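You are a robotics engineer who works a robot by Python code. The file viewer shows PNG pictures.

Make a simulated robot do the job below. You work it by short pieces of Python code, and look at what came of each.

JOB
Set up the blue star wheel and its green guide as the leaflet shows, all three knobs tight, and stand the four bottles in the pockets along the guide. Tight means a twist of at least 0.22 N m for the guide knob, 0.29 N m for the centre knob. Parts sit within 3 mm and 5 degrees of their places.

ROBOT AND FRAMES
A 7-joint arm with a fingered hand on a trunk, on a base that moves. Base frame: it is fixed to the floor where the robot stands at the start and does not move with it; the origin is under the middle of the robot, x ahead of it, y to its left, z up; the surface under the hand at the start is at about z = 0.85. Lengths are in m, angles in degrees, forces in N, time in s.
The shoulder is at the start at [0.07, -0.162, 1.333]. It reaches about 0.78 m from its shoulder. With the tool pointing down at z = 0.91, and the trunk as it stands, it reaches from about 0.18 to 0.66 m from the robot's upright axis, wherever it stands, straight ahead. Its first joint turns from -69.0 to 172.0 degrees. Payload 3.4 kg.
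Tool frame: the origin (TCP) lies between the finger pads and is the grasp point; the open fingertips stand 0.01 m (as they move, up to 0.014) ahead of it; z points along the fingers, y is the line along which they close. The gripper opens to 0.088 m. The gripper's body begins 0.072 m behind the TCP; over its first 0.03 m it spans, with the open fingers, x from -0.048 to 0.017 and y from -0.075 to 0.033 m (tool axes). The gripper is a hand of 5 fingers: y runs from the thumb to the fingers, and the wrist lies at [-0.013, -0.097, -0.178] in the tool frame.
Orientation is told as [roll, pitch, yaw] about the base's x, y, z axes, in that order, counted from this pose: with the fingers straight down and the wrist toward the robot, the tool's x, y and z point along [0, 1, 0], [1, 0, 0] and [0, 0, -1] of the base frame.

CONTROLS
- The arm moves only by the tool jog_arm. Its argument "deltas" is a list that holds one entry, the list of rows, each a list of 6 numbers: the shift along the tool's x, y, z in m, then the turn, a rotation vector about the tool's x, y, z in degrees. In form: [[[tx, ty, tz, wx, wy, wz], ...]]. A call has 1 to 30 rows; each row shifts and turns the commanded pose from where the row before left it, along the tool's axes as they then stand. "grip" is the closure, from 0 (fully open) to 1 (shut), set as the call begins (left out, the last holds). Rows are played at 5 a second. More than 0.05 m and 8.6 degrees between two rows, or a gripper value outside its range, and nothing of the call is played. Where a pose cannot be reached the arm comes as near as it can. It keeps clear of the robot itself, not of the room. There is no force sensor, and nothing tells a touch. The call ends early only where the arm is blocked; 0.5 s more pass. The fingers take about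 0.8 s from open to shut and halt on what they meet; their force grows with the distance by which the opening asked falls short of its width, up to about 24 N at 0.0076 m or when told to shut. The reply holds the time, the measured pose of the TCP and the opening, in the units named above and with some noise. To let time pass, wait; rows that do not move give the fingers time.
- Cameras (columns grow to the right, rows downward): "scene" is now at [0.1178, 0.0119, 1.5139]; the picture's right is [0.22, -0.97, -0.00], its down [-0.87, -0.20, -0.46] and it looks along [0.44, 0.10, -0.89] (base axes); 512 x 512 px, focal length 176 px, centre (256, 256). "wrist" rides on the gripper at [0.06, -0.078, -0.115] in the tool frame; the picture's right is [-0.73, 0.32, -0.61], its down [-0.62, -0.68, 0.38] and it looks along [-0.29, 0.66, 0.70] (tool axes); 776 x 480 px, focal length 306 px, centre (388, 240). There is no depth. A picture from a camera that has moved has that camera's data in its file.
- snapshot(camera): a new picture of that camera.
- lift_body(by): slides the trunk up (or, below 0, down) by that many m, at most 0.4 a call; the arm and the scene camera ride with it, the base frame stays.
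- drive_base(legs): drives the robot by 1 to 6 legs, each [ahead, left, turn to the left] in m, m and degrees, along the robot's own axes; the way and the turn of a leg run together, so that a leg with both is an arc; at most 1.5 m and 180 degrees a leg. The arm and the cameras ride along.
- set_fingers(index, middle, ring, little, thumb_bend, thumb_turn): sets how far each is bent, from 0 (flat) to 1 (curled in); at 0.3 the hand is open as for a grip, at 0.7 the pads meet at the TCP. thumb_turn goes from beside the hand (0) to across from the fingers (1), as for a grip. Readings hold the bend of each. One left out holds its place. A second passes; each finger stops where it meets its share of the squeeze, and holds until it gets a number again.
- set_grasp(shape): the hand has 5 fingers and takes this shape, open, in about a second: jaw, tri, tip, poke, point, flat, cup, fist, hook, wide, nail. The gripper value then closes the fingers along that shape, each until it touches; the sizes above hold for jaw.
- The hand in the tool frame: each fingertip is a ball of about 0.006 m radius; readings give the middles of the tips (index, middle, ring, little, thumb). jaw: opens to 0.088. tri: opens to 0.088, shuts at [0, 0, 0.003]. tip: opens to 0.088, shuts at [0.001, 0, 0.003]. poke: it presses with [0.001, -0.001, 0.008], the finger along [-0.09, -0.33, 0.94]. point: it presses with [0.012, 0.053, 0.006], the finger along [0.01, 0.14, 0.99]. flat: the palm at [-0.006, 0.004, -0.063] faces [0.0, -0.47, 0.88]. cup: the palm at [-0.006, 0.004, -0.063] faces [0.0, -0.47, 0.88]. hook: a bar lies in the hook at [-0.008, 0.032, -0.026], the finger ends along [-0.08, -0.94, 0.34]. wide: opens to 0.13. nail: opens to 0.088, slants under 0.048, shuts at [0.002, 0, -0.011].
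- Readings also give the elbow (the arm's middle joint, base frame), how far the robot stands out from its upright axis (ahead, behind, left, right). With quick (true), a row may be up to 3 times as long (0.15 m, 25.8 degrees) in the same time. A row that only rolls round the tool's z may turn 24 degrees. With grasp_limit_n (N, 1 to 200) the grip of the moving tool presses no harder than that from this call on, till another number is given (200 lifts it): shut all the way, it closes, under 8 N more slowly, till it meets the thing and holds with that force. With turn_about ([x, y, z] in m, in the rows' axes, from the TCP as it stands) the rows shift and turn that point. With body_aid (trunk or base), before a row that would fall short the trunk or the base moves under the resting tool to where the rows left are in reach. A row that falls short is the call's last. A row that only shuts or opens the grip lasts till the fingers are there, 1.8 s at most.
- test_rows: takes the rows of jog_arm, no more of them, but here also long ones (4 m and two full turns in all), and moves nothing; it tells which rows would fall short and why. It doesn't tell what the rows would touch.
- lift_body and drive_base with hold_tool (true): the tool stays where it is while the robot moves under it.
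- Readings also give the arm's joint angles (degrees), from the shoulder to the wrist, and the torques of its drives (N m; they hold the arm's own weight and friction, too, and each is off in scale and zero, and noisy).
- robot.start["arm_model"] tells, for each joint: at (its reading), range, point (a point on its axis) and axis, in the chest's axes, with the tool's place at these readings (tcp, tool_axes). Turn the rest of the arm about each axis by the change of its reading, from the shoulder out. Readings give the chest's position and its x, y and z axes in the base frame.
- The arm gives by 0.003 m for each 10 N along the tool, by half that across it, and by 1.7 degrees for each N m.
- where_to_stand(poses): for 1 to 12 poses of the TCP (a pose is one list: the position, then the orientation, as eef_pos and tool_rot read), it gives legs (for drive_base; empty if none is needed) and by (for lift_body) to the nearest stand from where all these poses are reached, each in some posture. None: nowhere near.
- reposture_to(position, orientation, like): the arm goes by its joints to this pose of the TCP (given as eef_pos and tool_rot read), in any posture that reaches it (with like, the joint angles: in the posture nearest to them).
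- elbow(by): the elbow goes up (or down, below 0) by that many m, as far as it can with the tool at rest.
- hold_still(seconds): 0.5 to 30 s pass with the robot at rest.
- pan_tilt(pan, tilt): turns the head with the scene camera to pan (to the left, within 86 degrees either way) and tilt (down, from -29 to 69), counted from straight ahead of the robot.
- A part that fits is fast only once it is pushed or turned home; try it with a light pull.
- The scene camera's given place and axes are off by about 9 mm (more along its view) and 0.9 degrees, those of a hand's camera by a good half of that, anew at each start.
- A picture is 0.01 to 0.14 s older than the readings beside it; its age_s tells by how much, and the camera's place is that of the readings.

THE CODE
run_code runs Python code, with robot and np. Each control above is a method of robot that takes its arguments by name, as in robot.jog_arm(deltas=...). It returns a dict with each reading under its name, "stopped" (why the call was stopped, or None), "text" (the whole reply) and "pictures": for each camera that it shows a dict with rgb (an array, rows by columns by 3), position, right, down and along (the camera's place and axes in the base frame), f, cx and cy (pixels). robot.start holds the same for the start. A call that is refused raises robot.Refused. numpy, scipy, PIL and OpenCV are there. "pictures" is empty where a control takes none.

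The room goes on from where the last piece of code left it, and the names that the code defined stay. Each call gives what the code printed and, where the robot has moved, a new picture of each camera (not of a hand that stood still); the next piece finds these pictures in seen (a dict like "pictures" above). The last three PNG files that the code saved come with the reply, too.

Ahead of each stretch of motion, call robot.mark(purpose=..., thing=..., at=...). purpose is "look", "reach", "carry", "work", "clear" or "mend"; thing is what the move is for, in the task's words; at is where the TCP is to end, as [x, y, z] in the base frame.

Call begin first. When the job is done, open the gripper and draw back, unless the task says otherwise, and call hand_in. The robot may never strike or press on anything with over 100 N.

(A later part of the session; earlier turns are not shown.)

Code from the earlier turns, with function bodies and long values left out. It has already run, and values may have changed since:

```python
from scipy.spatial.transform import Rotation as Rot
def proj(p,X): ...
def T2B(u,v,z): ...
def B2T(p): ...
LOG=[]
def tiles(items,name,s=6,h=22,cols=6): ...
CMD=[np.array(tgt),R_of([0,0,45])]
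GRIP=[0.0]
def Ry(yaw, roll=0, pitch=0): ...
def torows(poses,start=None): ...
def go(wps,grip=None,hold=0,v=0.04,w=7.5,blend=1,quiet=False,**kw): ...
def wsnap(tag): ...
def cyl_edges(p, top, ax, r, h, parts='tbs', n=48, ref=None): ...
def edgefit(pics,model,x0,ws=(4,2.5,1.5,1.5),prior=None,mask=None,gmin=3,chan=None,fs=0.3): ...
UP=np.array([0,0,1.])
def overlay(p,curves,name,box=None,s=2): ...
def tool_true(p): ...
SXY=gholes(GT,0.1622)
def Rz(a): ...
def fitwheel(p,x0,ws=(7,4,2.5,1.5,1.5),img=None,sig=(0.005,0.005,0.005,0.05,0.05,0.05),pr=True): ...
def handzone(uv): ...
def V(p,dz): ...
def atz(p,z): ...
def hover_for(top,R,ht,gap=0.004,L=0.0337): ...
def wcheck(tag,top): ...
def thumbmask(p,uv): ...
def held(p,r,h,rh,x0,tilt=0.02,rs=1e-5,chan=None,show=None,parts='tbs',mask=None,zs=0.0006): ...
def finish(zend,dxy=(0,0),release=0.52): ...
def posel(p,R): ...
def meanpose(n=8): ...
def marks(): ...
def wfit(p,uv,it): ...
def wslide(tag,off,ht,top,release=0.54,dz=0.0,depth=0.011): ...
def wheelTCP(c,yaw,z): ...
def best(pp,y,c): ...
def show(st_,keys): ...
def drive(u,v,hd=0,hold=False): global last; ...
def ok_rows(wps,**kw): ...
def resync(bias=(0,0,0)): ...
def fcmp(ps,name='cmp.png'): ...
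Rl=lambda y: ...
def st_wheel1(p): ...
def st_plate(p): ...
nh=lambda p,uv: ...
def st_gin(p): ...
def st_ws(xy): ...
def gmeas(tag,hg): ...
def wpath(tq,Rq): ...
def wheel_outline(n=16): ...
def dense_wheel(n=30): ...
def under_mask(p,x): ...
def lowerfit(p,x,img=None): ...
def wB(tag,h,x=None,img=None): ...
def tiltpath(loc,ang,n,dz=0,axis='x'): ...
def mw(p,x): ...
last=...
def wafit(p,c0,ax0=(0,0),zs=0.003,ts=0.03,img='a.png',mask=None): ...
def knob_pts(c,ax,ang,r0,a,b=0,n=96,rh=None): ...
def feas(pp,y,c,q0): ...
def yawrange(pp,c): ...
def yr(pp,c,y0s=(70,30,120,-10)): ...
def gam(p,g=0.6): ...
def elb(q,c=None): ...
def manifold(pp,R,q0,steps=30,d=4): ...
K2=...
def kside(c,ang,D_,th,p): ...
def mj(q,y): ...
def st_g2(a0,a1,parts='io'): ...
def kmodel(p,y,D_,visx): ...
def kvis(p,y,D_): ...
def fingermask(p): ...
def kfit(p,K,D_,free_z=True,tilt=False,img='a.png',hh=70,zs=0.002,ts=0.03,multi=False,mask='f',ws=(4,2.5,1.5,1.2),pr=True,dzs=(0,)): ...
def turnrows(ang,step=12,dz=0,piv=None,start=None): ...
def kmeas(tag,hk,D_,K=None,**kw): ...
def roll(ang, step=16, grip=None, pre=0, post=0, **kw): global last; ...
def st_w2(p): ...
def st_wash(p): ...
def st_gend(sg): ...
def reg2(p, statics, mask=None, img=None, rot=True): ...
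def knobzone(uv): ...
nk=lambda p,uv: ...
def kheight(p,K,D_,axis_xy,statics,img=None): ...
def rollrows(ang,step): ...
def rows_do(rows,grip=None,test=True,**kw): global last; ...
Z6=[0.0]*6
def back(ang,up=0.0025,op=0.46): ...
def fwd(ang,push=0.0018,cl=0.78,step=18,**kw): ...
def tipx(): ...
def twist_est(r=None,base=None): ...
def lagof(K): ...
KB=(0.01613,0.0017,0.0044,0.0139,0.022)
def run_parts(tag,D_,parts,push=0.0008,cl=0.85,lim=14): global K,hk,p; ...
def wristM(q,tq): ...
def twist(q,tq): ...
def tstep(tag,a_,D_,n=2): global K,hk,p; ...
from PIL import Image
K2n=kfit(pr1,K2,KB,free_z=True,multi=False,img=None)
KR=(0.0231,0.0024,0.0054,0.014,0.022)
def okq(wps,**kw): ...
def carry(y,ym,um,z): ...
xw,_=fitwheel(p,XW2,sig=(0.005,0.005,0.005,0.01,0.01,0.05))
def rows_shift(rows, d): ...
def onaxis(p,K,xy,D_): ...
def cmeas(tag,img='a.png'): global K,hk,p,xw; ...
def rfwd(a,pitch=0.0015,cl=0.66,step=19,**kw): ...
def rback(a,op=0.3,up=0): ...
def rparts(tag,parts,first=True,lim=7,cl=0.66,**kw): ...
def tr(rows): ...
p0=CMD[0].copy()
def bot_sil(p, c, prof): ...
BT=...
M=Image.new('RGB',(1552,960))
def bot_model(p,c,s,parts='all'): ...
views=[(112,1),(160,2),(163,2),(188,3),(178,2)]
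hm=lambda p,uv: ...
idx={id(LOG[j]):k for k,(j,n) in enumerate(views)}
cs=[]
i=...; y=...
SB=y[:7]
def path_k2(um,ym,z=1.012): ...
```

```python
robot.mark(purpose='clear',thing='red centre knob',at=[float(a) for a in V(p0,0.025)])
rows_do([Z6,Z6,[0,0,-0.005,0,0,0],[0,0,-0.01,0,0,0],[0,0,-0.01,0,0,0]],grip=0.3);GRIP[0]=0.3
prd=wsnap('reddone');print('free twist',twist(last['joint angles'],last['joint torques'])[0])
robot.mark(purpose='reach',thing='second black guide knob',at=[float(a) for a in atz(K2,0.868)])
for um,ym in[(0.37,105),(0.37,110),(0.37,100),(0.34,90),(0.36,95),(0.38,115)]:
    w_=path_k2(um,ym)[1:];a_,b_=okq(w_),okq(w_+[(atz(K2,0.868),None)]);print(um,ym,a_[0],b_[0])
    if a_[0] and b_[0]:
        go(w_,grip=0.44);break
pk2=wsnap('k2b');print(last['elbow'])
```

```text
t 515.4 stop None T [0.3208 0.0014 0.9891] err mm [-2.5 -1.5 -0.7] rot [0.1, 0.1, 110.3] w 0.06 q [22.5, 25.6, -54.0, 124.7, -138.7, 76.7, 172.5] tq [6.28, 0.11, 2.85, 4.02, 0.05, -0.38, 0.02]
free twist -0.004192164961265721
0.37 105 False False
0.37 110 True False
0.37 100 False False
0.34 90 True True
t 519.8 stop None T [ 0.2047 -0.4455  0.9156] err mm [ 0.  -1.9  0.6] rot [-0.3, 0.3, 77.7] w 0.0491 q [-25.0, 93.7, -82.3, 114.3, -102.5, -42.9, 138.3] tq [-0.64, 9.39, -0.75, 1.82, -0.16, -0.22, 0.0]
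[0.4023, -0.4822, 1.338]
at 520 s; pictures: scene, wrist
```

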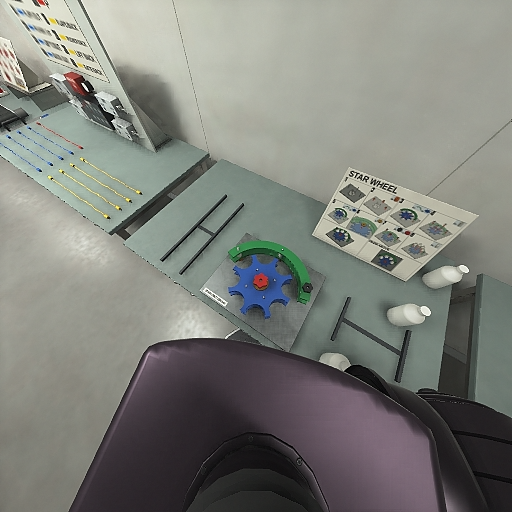

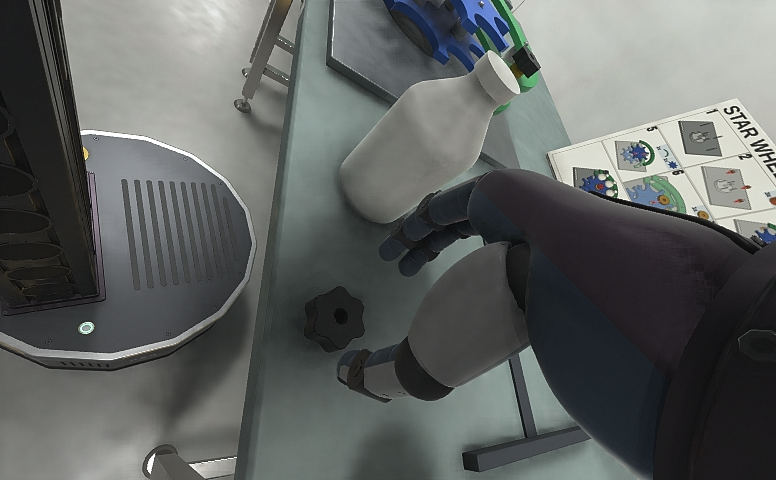

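```python
Kn=kfit(pk2,K2n,KB,free_z=True,img=None,ws=(6,4,2.5,1.5,1.2))
t,R=tool_true(pk2);err=t-CMD[0];print(B2T(err))
yw=(np.degrees(Kn[3])+30-62.6+30)%60-30+62.6;print(yw)
Rg=Ry(yw);tgt=Kn[:3]-Rg@np.array([0.0006,0.0003,-0.0042])-err;print(B2T(tgt))
w_=[(V(tgt,0.018),Rg,0.02),(tgt,Rg,0.012)]
if ok_rows(w_): go(w_)
p=wsnap('k2c');Kn2=kfit(p,Kn,KB,free_z=True,hh=100);print(last['elbow'])
xw_,_=fitwheel(prd,xw);Kd=kfit(prd,np.r_[atz(xw_,xw_[2]+0.031),np.radians(24)],KR,img='b.png',hh=140);print(onaxis(prd,Kd,xw_,KR)[0]-xw_[2])
```

```text
k2b knob [ 0.2059 -0.443   0.8727] lobe 32.4 tilt [0. 0.] in tool [ 0.5  2.8 42.7] 143 204 0.2 [0.1  0.08 0.22]
[ 0.00024581 -0.00195303  0.00040611]
62.3787741068274
[ 0.20602991 -0.44160984  0.86806998]
t 521.1 stop None T [ 0.2068 -0.4451  0.8676] err mm [ 0.7 -3.5 -0.5] rot [-0.2, 0.1, 77.8] w 0.0491 q [-23.1, 85.4, -80.2, 105.0, -104.8, -39.2, 141.5] tq [-1.12, 9.43, -0.56, 1.67, -0.12, -0.28, -0.02]
k2c knob [ 0.2058 -0.4444  0.8706] lobe 32.9 tilt [0. 0.] in tool [ 0.9  0.5 -2.7] 95 158 0.29 [0.1  0.1  0.18]
[0.3847, -0.4867, 1.2945]
wheel [0.3219 0.0027 0.9379] [ 0.04 -0.09  1.35] 123 96 0.2 sd [0.04 0.04 0.08] [0.08 0.06 0.03]
reddone knob [0.3219 0.0025 0.9697] lobe 24.6 tilt [0. 0.] in tool [-0.6  1.  19.1] 134 170 0.2 [0.04 0.11 0.17]
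0.03156935639207892
at 521 s; pictures: scene, wrist, a.png, b.png
```

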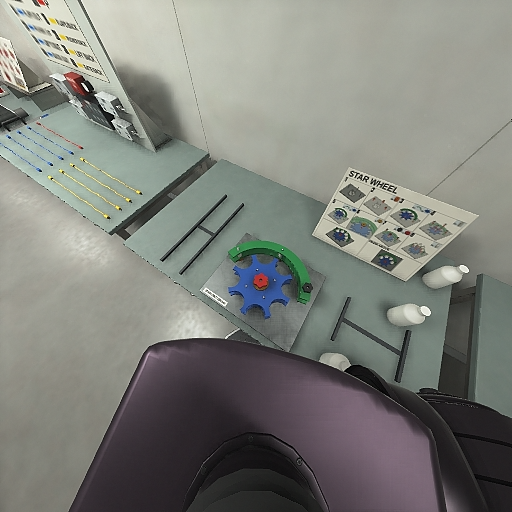

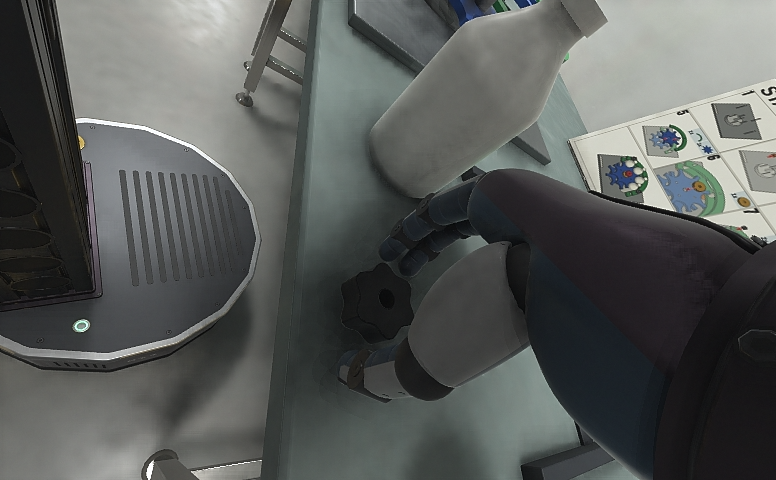

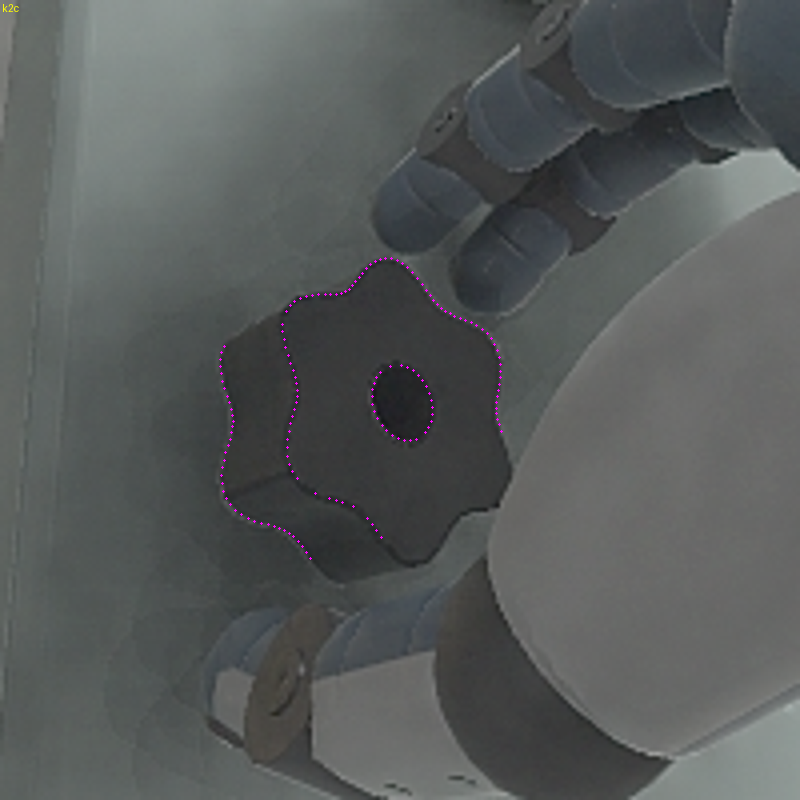

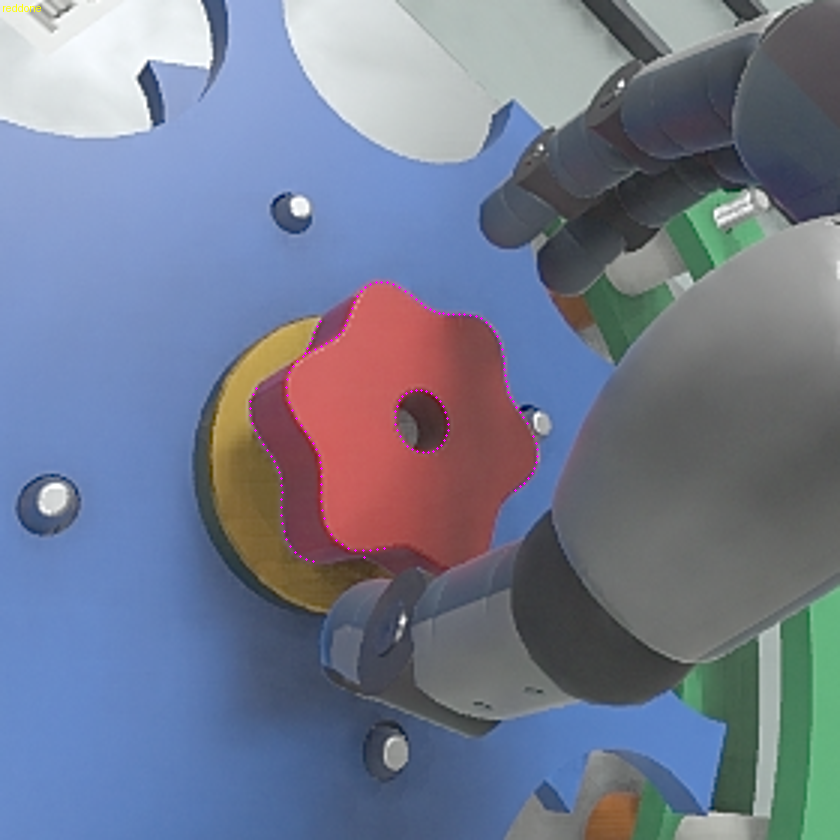

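```python
rows_do([[0.0003,0.0002,0.001,0,0,0],Z6,Z6],grip=0.78,grasp_limit_n=15);GRIP[0]=0.78
print(last['fingertips'])
robot.mark(purpose='carry',thing='second black guide knob',at=[float(a) for a in atz(SXY[2],0.961)])
w_=[(V(CMD[0],0.03),None,0.012)]
if ok_rows(w_): go(w_)
p,K,hk=kmeas('k2d',np.array([0.0006,0.0003,-0.004]),KB,hh=100);print(hk,last['fingertips'])
for um,ym in[(0.34,90),(0.36,100),(0.36,120),(0.38,140)]:
    print(um,ym,okq([(atz(CMD[0],0.975),None),(T2B(0.25,-0.43,1.022),Ry(70)),(T2B(um,-0.28,1.022),Ry(ym)),(T2B(0.334,0.0,1.01),Ry(230))]))
```

```text
t 522.2 stop None T [ 0.2046 -0.4441  0.8668] err mm [-1.2 -2.8 -0.3] rot [-0.2, 0.1, 77.8] w 0.0278 q [-23.1, 85.2, -80.1, 105.0, -104.6, -39.1, 141.3] tq [-1.08, 8.68, -0.61, 1.49, -0.18, -0.32, 0.0]
[[0.0068, 0.0189, 0.0031], [-0.007, 0.0186, 0.0025], [-0.0215, -0.0065, -0.0493], [-0.0297, -0.0069, -0.0548], [-0.0002, -0.0191, 0.0027]]
t 523.7 stop None T [ 0.2054 -0.4432  0.8969] err mm [-0.5 -1.9 -0.2] rot [-0.2, 0.1, 77.8] w 0.0259 q [-24.4, 90.6, -81.0, 111.3, -102.7, -41.1, 138.9] tq [-0.67, 9.35, -0.61, 1.9, -0.15, -0.22, -0.02]
k2d knob [ 0.204  -0.4427  0.902 ] lobe 33.6 tilt [-0.7  2.1] in tool [ 1.8  0.1 -5. ] 100 144 0.2 [0.11 0.12 0.22]
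   bottom [ 0.2042 -0.4435  0.88  ] lobe vs hand 0.9
[ 0.00179586  0.00008624 -0.00499727] [[0.0078, 0.0182, 0.0036], [-0.0076, 0.0188, 0.0031], [-0.0217, -0.003, -0.0552], [-0.0306, -0.0043, -0.0583], [-0.0001, -0.0208, 0.0018]]
0.34 90 (True, 'every row is in reach\nfingertips at the last pose, as now bent (base frame): [[0.32, 0.065, 1.006], [0.306, 0.')
0.36 100 (False, 'would fall short: row 13, 14, 15, 16, 17, 18, 19, 20, 21, 22, 23, 24, 25, 26, 27, 28 (row 13: joint 2, 7 at it')
0.36 120 (False, 'would fall short: row 13, 14, 15, 16, 17, 18, 19, 20, 21, 22, 23, 24, 25, 26, 27 (row 13: joint 2, 7 at its en')
0.38 140 (False, 'would fall short: row 13, 14, 15, 16, 17, 18, 19, 20, 21, 22, 23, 24, 25, 26, 27 (row 13: joint 2, 7 at its en')
at 524 s; pictures: scene, wrist, a.png
```

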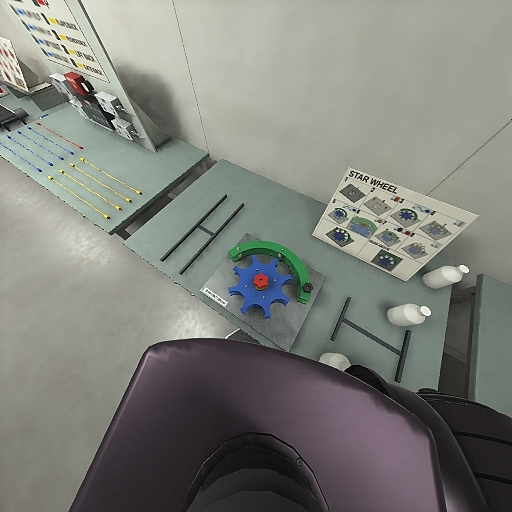

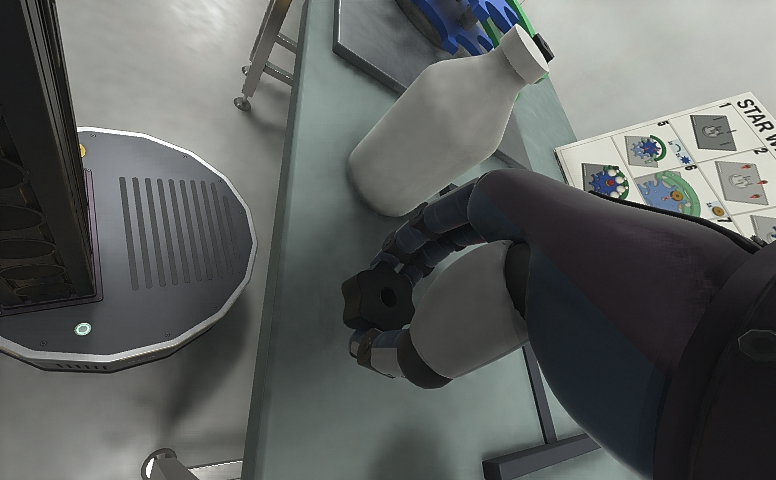

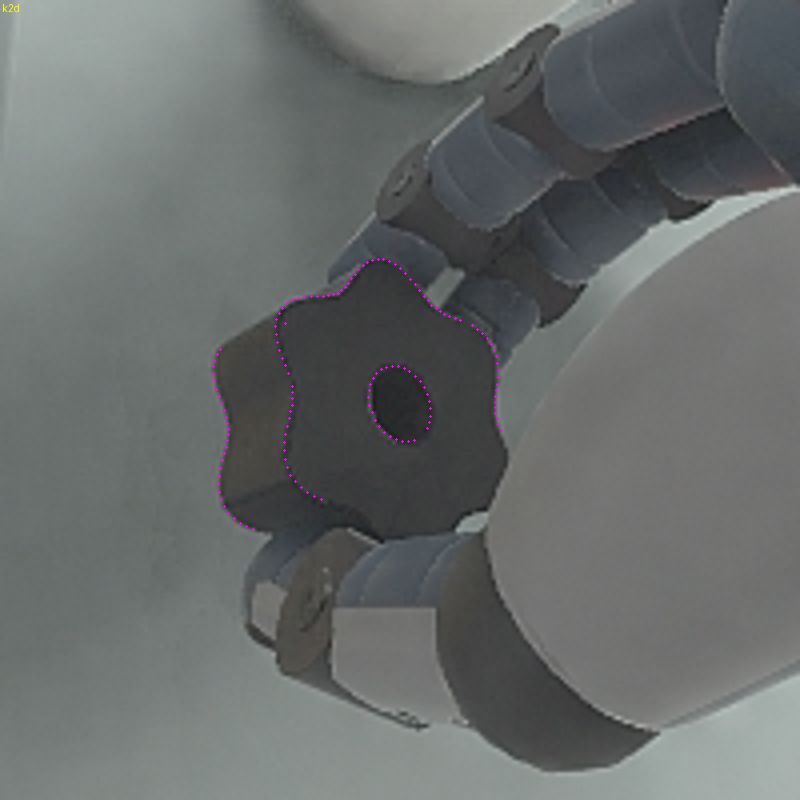

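```python
pre=[(atz(CMD[0],0.975),None),(T2B(0.25,-0.43,1.022),Ry(70)),(T2B(0.34,-0.28,1.022),Ry(90))]
b0=B2T(last['chest position']);print(b0)
def longrows(wps):
    return robot.test_rows(deltas=[torows([(np.array(a[0]),a[1]) for a in wps])])['text'][:150].replace('\n',' ')
for (u,v) in[(0.09,0.0),(0.06,0.03),(0.06,0.06),(0.04,0.08),(0.06,0.10),(0.03,0.142)]:
    X=atz(SXY[2],0.96)-T2B(u-b0[0],v-b0[1],0)
    for y1 in(285,300):
        W=[(atz(CMD[0],0.975),CMD[1]),pre[1],pre[2],(V(X,0.05),Ry(160)),(V(X,0.04),Ry(230)),(V(X,0.03),Ry(y1)),(X,Ry(y1))]+[(X,Ry(a)) for a in np.linspace(y1,y1-240,13)[1:]]
        print((u,v),y1,longrows(W))
```

```text
[ 0.03597176 -0.15437021  1.3455    ]
(0.09, 0.0) 285 every row is in reach fingertips at the last pose, as now bent (base frame): [[0.325, 0.1, 0.956], [0.339, 0.093, 0.956], [0.339, 0.067, 1.014], [0.34
(0.09, 0.0) 300 every row is in reach fingertips at the last pose, as now bent (base frame): [[0.32, 0.1, 0.956], [0.335, 0.097, 0.956], [0.342, 0.071, 1.014], [0.351
(0.06, 0.03) 285 would fall short: row 16, 19 (row 16: joint 3 at its end (1 is at the shoulder); short by 0.0 m and 13.0 degrees; another posture of the arm reaches t
(0.06, 0.03) 300 would fall short: row 17, 19 (row 17: joint 3 at its end (1 is at the shoulder); short by 0.0 m and 18.0 degrees; another posture of the arm reaches t
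(0.06, 0.06) 285 would fall short: row 19 (row 19: joint 5, 6, 7 at its end (1 is at the shoulder); short by 0.002 m and 14.0 degrees; another posture of the arm reach
(0.06, 0.06) 300 every row is in reach fingertips at the last pose, as now bent (base frame): [[0.365, 0.05, 0.956], [0.38, 0.047, 0.956], [0.386, 0.021, 1.014], [0.39
(0.04, 0.08) 285 would fall short: row 19 (row 19: joint 5, 6, 7 at its end (1 is at the shoulder); short by 0.002 m and 8.0 degrees; another posture of the arm reache
(0.04, 0.08) 300 every row is in reach fingertips at the last pose, as now bent (base frame): [[0.39, 0.036, 0.956], [0.404, 0.033, 0.956], [0.411, 0.007, 1.014], [0.4
(0.06, 0.1) 285 would fall short: row 19 (row 19: joint 5, 6, 7 at its end (1 is at the shoulder); short by 0.002 m and 8.0 degrees; another posture of the arm reache
(0.06, 0.1) 300 every row is in reach fingertips at the last pose, as now bent (base frame): [[0.376, 0.011, 0.956], [0.39, 0.008, 0.956], [0.397, -0.017, 1.014], [0.
(0.03, 0.142) 285 every row is in reach fingertips at the last pose, as now bent (base frame): [[0.421, -0.022, 0.956], [0.434, -0.028, 0.956], [0.434, -0.055, 1.014], 
(0.03, 0.142) 300 every row is in reach fingertips at the last pose, as now bent (base frame): [[0.416, -0.022, 0.956], [0.43, -0.024, 0.956], [0.437, -0.05, 1.014], [0
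at 524 s; pictures: scene, wrist
```

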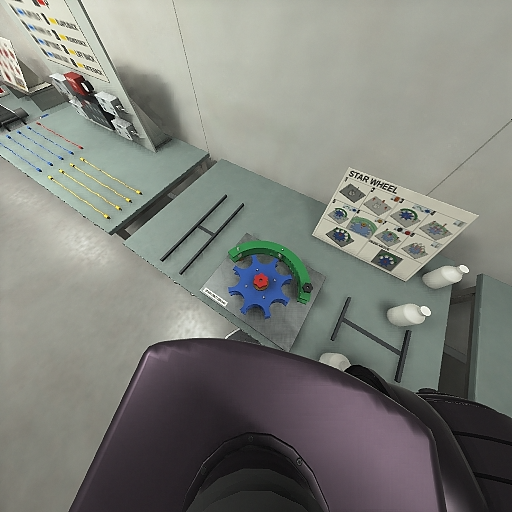

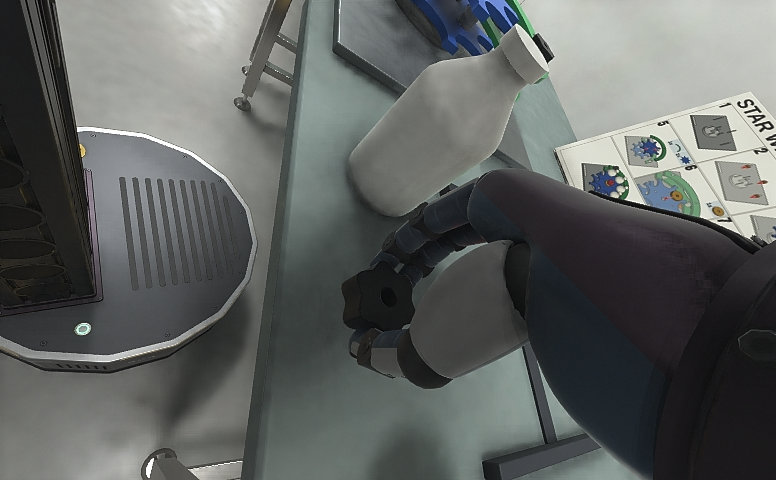

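```python
if ok_rows(pre):
    go(pre);print(last['elbow'],last['stands out'])
    if last['elbow'][2]>1.08: drive(0.09,0.0,20)
X=atz(SXY[2],1.003)+T2B(0.002,-0.014,0)
for um,ym in[(0.40,160),(0.40,130),(0.42,170)]:
    w_=[(T2B(um,0.0,1.018),Ry(ym)),(V(X,0.005),Ry(230)),(X,Ry(285))];print(okq(w_+[(atz(SXY[2],0.961),None)]))
```

```text
t 526.1 stop None T [ 0.3416 -0.2812  1.0222] err mm [ 1.6 -1.2  0.2] rot [0.0, 0.0, 105.2] w 0.0246 q [-12.9, 101.2, -37.4, 137.6, -95.7, 14.8, 142.2] tq [2.38, 8.76, 2.62, 1.98, 0.1, -0.29, 0.04]
[0.4283, -0.4626, 1.3858] [0.297, 0.261, 0.261, 0.541]
t 527.6 stop None T [ 0.3933 -0.1302  1.0217] err mm [ 1.8 -0.6 -0.3] rot [-0.1, -0.2, 105.1] w 0.0255 q [-13.1, 101.5, -37.7, 137.5, -95.2, 14.2, 141.5] tq [3.13, 8.04, 3.27, 2.43, 0.13, -0.29, -0.01]
base [ 0.0877 -0.0027  1.3461] 20.1 [0.087, 0.0272, 35.1] [0.295, 0.261, 0.261, 0.544] [0.4377, -0.2967, 1.3841]
(True, 'every row is in reach\nfingertips at the last pose, as now bent (base frame): [[0.351, 0.236, 0.956], [0.338, 0')
(True, 'every row is in reach\nfingertips at the last pose, as now bent (base frame): [[0.352, 0.235, 0.956], [0.338, 0')
(True, 'every row is in reach\nfingertips at the last pose, as now bent (base frame): [[0.351, 0.235, 0.956], [0.338, 0')
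at 528 s; pictures: scene, wrist
```

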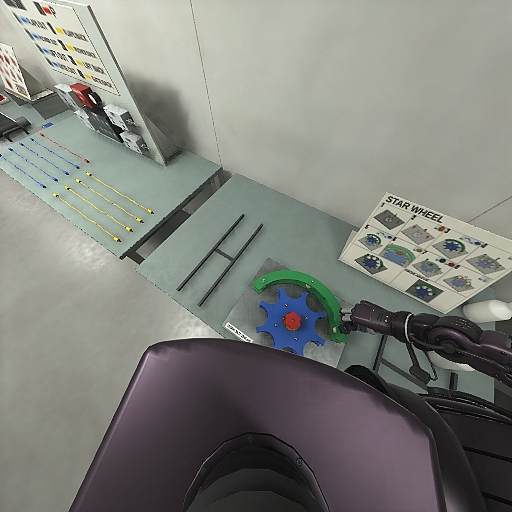

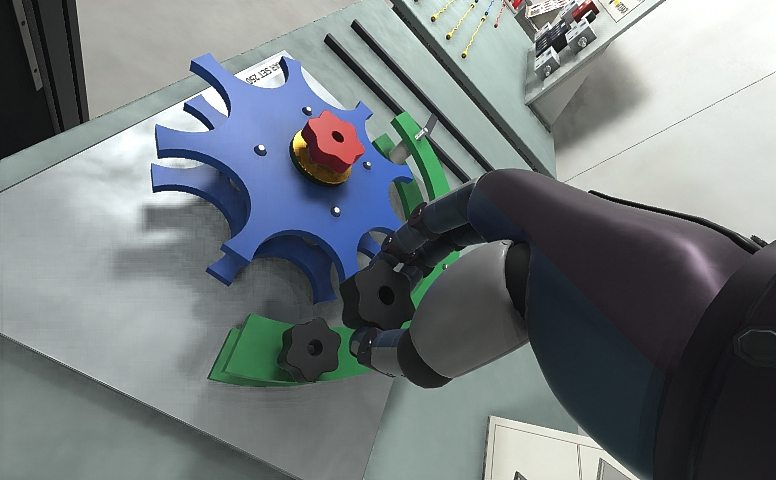

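```python
pq=wsnap('ride');tiles([(gam(pq),(328,148),[],'red')],'b.png',h=50,s=8)
w_=[(T2B(0.398,0.0,1.018),Ry(160)),(V(X,0.005),Ry(235)),(X,Ry(288))]
if ok_rows(w_) and ok_rows(w_+[(atz(SXY[2],0.961),None)]): go(w_)
p,K,hk=kmeas('k2e',hk,KB,hh=120);print(hk,last['fingertips'])
```

```text
t 534.3 stop None T [0.3895 0.1366 1.0028] err mm [-0.9  0.5 -0.2] rot [-0.1, -0.1, -57.0] w 0.0258 q [96.3, -14.2, -132.0, 100.1, -76.6, 81.0, 17.7] tq [9.95, 1.16, 3.23, 0.25, 0.01, 0.47, 0.07]
k2e knob [0.3928 0.1382 1.0075] lobe 24.3 tilt [0.3 0. ] in tool [ 3.1  0.3 -5.4] 90 132 0.21 [0.04 0.18 0.24]
   bottom [0.3927 0.1382 0.9855] lobe vs hand 6.3
[ 0.00307251  0.00025241 -0.00535072] [[0.0074, 0.0183, 0.0033], [-0.0074, 0.0172, 0.0026], [-0.0217, -0.003, -0.0552], [-0.0306, -0.0043, -0.0583], [0.0005, -0.0204, 0.0024]]
at 534 s; pictures: scene, wrist, b.png, a.png
```

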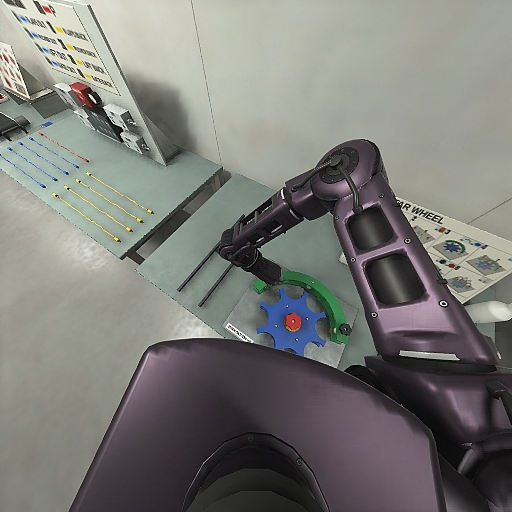

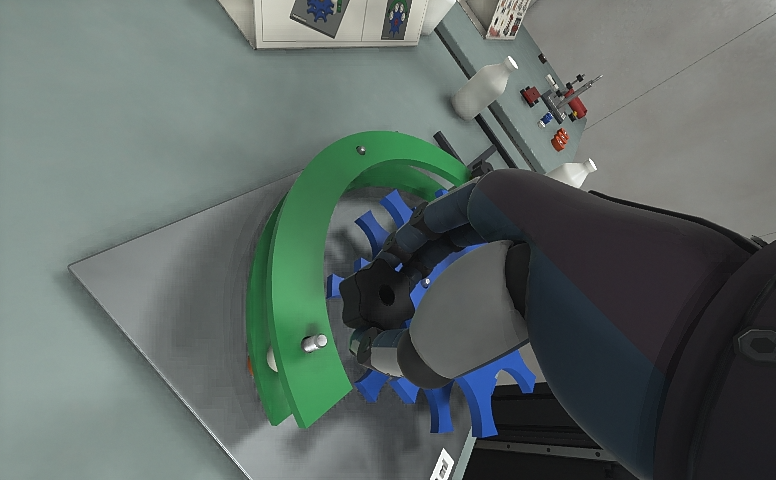

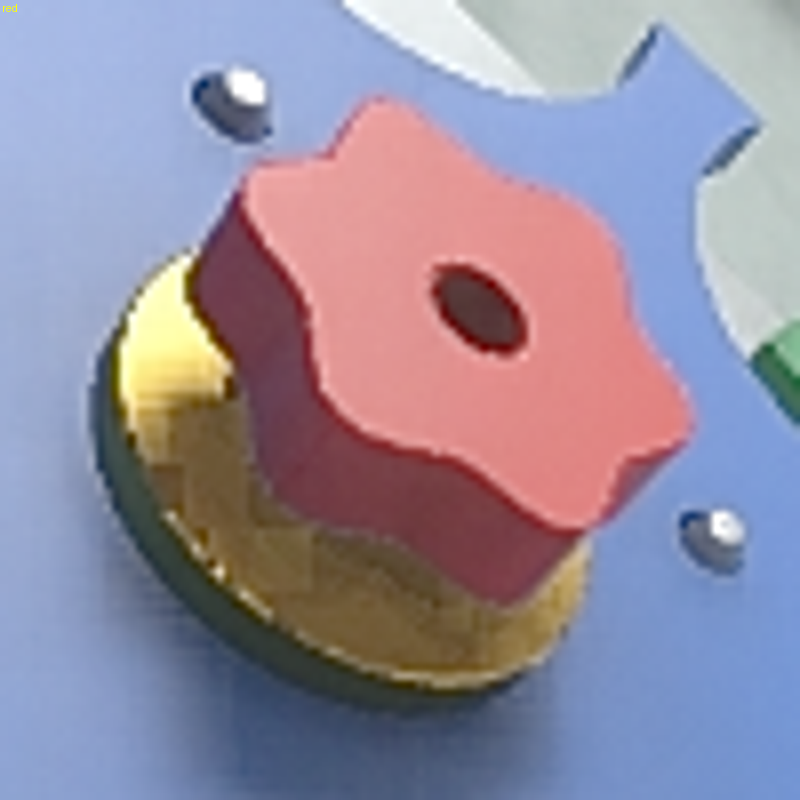

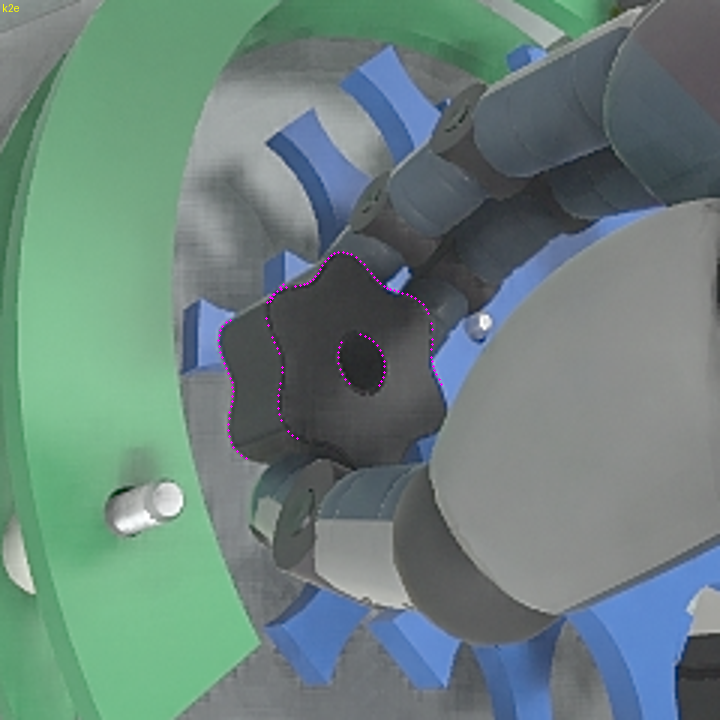

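```python
def gfit(p,x0,img=None):
    S=[st_g2(5,75),st_gend(1),st_w2]
    P=np.vstack([s(p)[0] for s in S]);T=np.vstack([s(p)[1] for s in S])
    d,i=edgefit(p,lambda p,d:(P+d,T),x0,ws=(5,3,2,1.5),mask=nk)
    if img: overlay(gam(p),[proj(p,P+d)[i['dat'][0][2]]],img,s=1.5)
    return d,i
dg,i=gfit(p,np.zeros(3),'b.png');print(B2T(dg).round(4),i['n'],i['med'],i['sd'])
zt=0.9546+dg[2]-0.001
ys,i=edgefit(p,lambda p,y:cyl_edges(p,np.r_[y[:2],zt],UP,y[2],0.015,parts='fs'),np.r_[SXY[2][:2]+dg[:2],0.004],ws=(3,2,1.5,1.2))
print(B2T(np.r_[ys[:2],zt]).round(4),ys[2],i['med'],'expected',B2T(np.r_[SXY[2][:2]+dg[:2],0]).round(4))
tiles([(gam(p),proj(p,np.r_[ys[:2],zt][None])[0],[proj(p,cyl_edges(p,np.r_[ys[:2],zt],UP,ys[2],0.015,parts='ts')[0])],'stud')],'a.png',h=30,s=12)
```

```text
[-0.0007  0.0008  0.0017] 105 0.11 [0.00005643 0.00006628 0.00007729]
[0.3885 0.1511 0.9553] 0.0035615471819626684 0.14 expected [0.3878 0.1509 0.    ]
at 534 s; pictures: b.png, a.png
```

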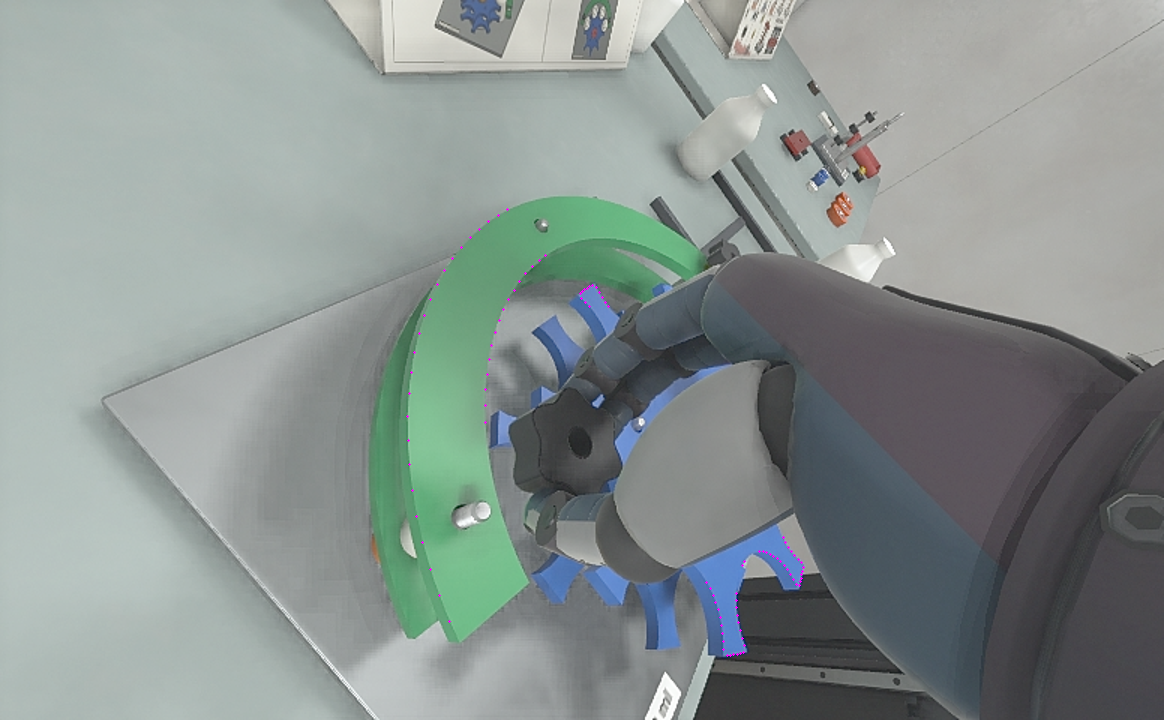

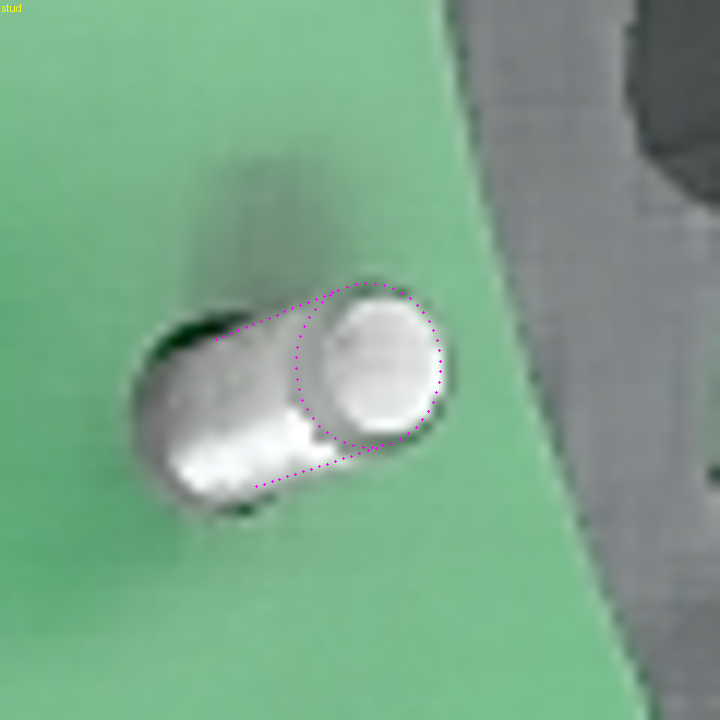

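```python
SL=np.r_[SXY[2][:2],0]+T2B(0.0003,0,0)
def lmeas(tag,img='a.png',free=False):
    global p,K,hk,dg
    p=wsnap(tag);t,R=tool_true(p);a_=B2T(R[:,1]);ang=np.arctan2(a_[1],a_[0])+np.radians(30)
    dg,i=gfit(p,dg);c=SL+dg
    K=kfit(p,np.r_[t+R@hk if free else atz(c,t[2]+0.005),ang],KB,tilt=True,multi=True,hh=100,pr=False,img=img);hk=R.T@(K[:3]-t)
    if free:
        b=K[:3]-np.r_[K[4:6],1]*KB[4];print('   bore - stud mm',(B2T(b-c-[0,0,0.9372])*1e3).round(1),'tilt',np.degrees(K[4:6]).round(1),'in tool',(hk*1e3).round(1),i['n'],i['med'],'tips',tipx(),'lag',round(lagof(K),1))
    else:
        z,m_=onaxis(p,K,c,KB)
        print('  ',tag,'top over guide',round((z-dg[2]-0.9372)*1e3,1),m_,i['n'],i['med'],'axis in tool',(R.T@(atz(c,z)-t)*1e3).round(1),'lobe',round(np.degrees(K[3])%60,1),'tips',tipx(),'lag',round(lagof(K),1),'twist',round(twist(last['joint angles'],last['joint torques'])[0],2))
    return lagof(K)
tg=CMD[0]+T2B(-0.0046,0.0127,-0.025)
w_=[(V(tg,0.008),None,0.012),(tg,None,0.006)]
if ok_rows(w_): go(w_)
lmeas('k2f',free=True)
```

```text
t 535.5 stop None T [0.3844 0.1504 0.9768] err mm [-1.4  1.6 -1.2] rot [-0.1, -0.1, -57.0] w 0.0254 q [91.8, -17.2, -133.8, 93.9, -77.6, 80.8, 16.6] tq [9.45, 0.09, 3.26, 0.17, 0.05, 0.48, 0.05]
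   bore - stud mm [-0.9  0.  21.6] tilt [2.  0.8] in tool [ 3.1  0.2 -5.1] 88 0.1 tips [[7.4, 18.3], [-7.4, 17.2], [-0.2, -19.5]] lag 6.7
at 536 s; pictures: scene, wrist, a.png
```

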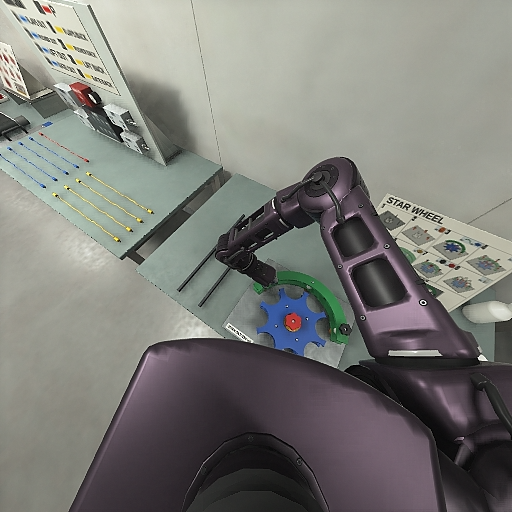

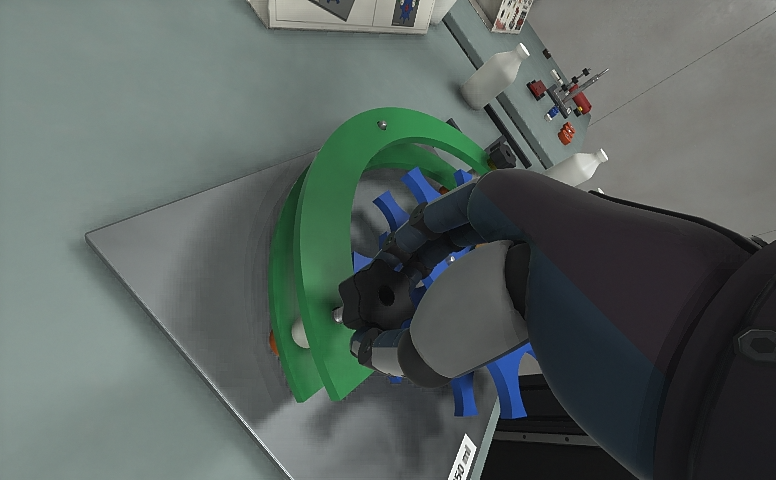

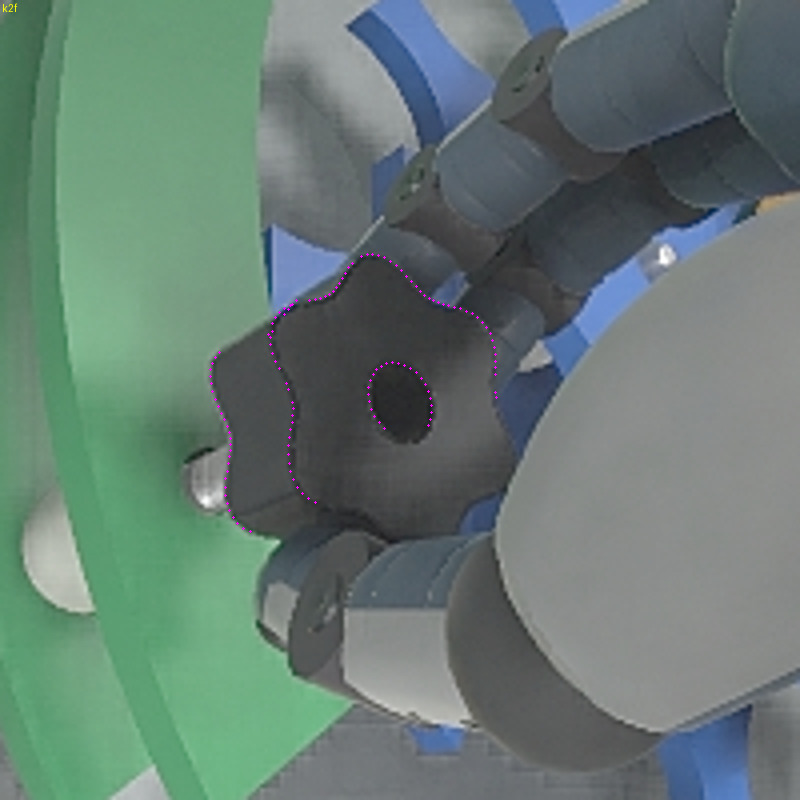

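```python
w_=[(CMD[0]+T2B(0.0006,0,-0.003),None,0.004),(CMD[0]+T2B(0.0006,0,-0.016),None,0.004)]
if ok_rows(w_): go(w_)
lmeas('k2g')
```

```text
t 537.2 stop None T [0.3837 0.1493 0.9608] err mm [-2.8  0.5 -1.2] rot [-0.2, -0.1, -57.0] w 0.0244 q [89.4, -17.7, -135.3, 91.7, -78.7, 80.1, 16.1] tq [9.96, -0.12, 3.36, -0.96, -0.55, 0.3, 0.11]
   k2g top over guide 29.5 0.27 85 0.1 axis in tool [ 3.7 -0.8 -6.8] lobe 27.0 tips [[8.0, 18.5], [-7.9, 17.9], [-1.3, -18.9]] lag 9.0 twist 0.01
at 537 s; pictures: scene, wrist, a.png
```

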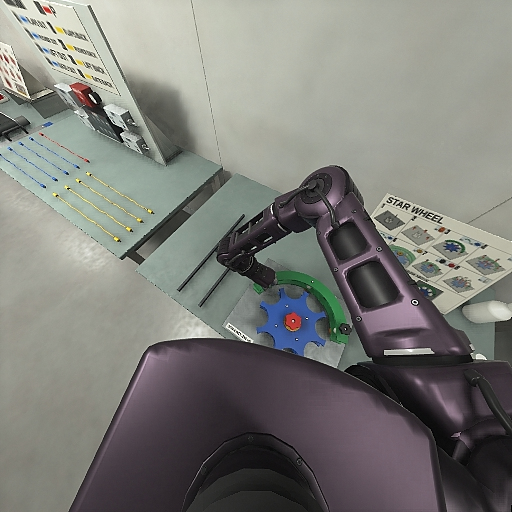

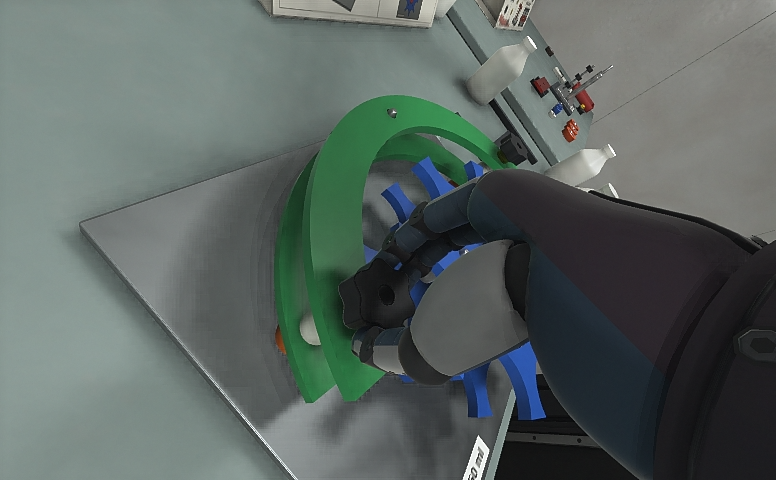

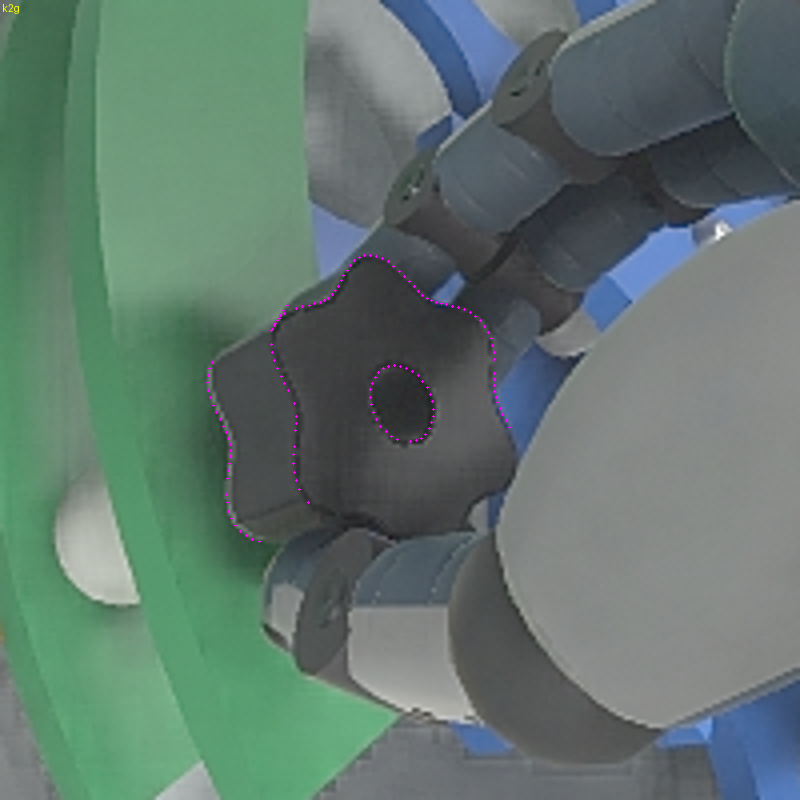

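```python
robot.mark(purpose='work',thing='second black guide knob',at=[float(a) for a in atz(SXY[2],0.956)])
CL=T2B(0.389,0.1507,0)
def rows_about(ang,step,c):
    rows=rollrows(ang,step)
    for r in rows: r[:3]=list(np.array(c)-Rot.from_rotvec(r[3:],degrees=True).apply(c))
    return rows
c_=CMD[1].T@(atz(CL,CMD[0][2])-CMD[0]);print(c_)
if rows_do(rows_about(235,17,c_)): lg=lmeas('k2h')
```

```text
[ 0.00299088 -0.00103317  0.        ]
t 541.5 stop None T [0.3914 0.1488 0.9609] err mm [-0.6 -1.  -1.1] rot [-0.1, 0.3, 67.9] w 0.023 q [71.4, 22.6, -121.9, 126.5, 12.3, -71.3, 95.1] tq [8.52, -1.22, 5.04, 3.04, -0.86, 0.3, 0.16]
   k2h top over guide 27.7 0.39 50 0.27 axis in tool [ 4.4 -0.4 -5.3] lobe 35.2 tips [[6.3, 18.1], [-7.1, 15.8], [-0.9, -20.4]] lag 12.2 twist 0.05
at 542 s; pictures: scene, wrist, a.png
```

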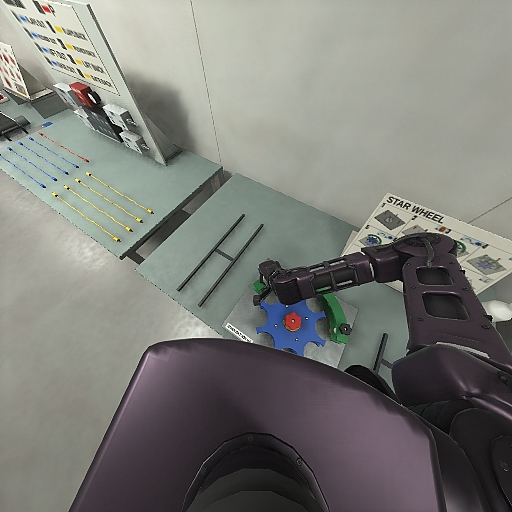

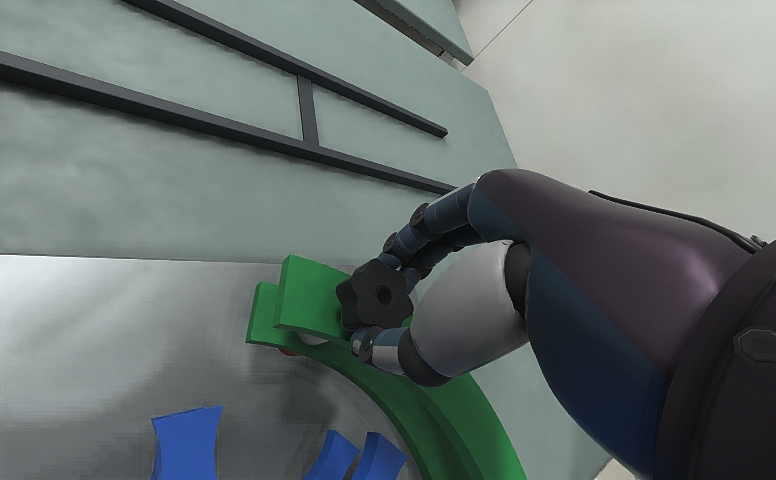

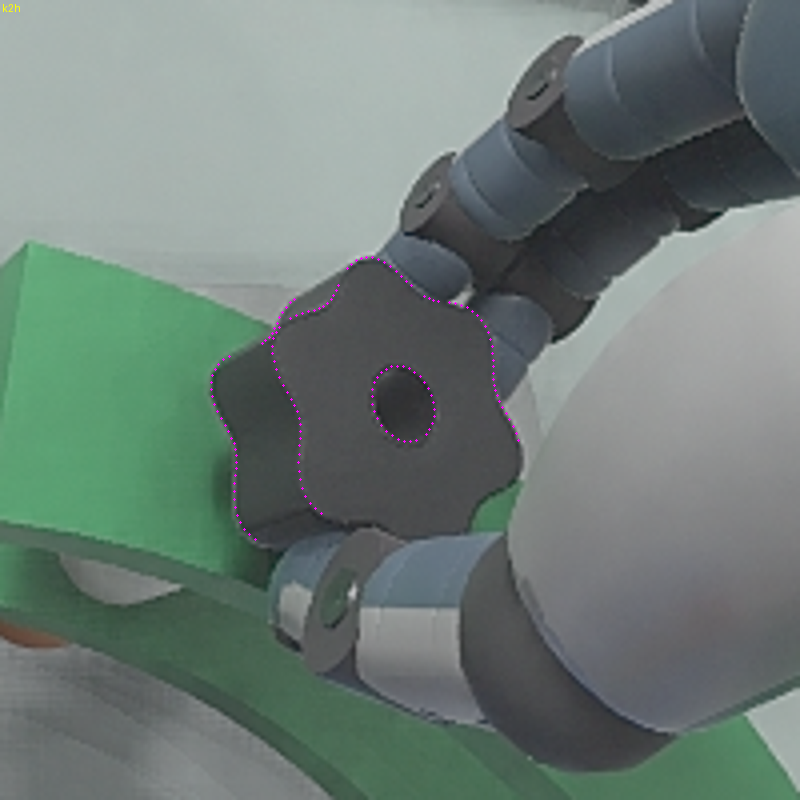

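```python
def yawnow(): return (posel(*CMD)[5]-15)%360
def lback(y1,z=None,op=0.44):
    d=atz(CL,CMD[0][2] if z is None else z)-CMD[0]
    return rows_do([Z6,Z6]+rows_shift(rollrows(-((y1-yawnow())%360),22),d),grip=op)
def nexty(lg,ymax=300): 
    y=yawnow()+lg;y=y+60*np.floor((ymax+6-y)/60);return min(y,ymax)
for j in range(2):
    y1=nexty(lg);print('regrip at',round(y1,1))
    if not lback(y1,z=CMD[0][2]-(0.0005 if j==0 else 0)):break
    if not rfwd(y1-56,pitch=0.00125,cl=0.78):break
    lg=lmeas('k2S%d'%j)
    if abs(lg)>14:break
```

```text
regrip at 300
t 546.5 stop None T [0.3878 0.1519 0.9611] err mm [-1.2  1.2 -0.4] rot [-0.1, 0.0, -44.8] w 0.0494 q [90.4, -18.7, -136.3, 95.5, -85.4, 79.9, 11.4] tq [8.88, 0.51, 2.99, -0.05, 0.11, 0.58, 0.0]
t 552.2 stop None T [0.388  0.1506 0.9599] err mm [-1.  -0.1 -0.8] rot [0.3, -0.1, 71.1] w 0.0263 q [73.1, 22.2, -123.7, 126.6, 11.9, -68.3, 94.9] tq [9.47, 0.23, 4.56, 1.62, -0.91, -0.55, 0.04]
   k2S0 top over guide 28.8 0.45 38 0.21 axis in tool [ 0.3  0.6 -5.4] lobe 31.1 tips [[7.1, 18.3], [-7.7, 19.1], [0.4, -20.5]] lag 5.1 twist 0.05
regrip at 300
t 557.0 stop None T [0.3886 0.1523 0.9606] err mm [-0.4  1.6 -0.1] rot [-0.1, -0.2, -45.0] w 0.0497 q [90.2, -18.5, -135.8, 95.3, -85.4, 80.7, 11.2] tq [8.9, 0.41, 2.99, -0.01, -0.05, 0.49, -0.02]
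t 562.7 stop None T [0.3861 0.152  0.9593] err mm [-2.9  1.3 -0.5] rot [0.1, -0.1, 70.8] w 0.0262 q [72.0, 22.1, -123.7, 125.8, 11.0, -68.5, 94.9] tq [9.55, 1.45, 3.91, 0.67, -0.64, -1.01, -0.06]
   k2S1 top over guide 26.2 0.32 46 0.31 axis in tool [-0.9 -0.1 -5.4] lobe 28.4 tips [[7.0, 17.4], [-7.4, 18.7], [-1.2, -20.0]] lag 2.4 twist 0.04
at 563 s; pictures: scene, wrist, a.png
```

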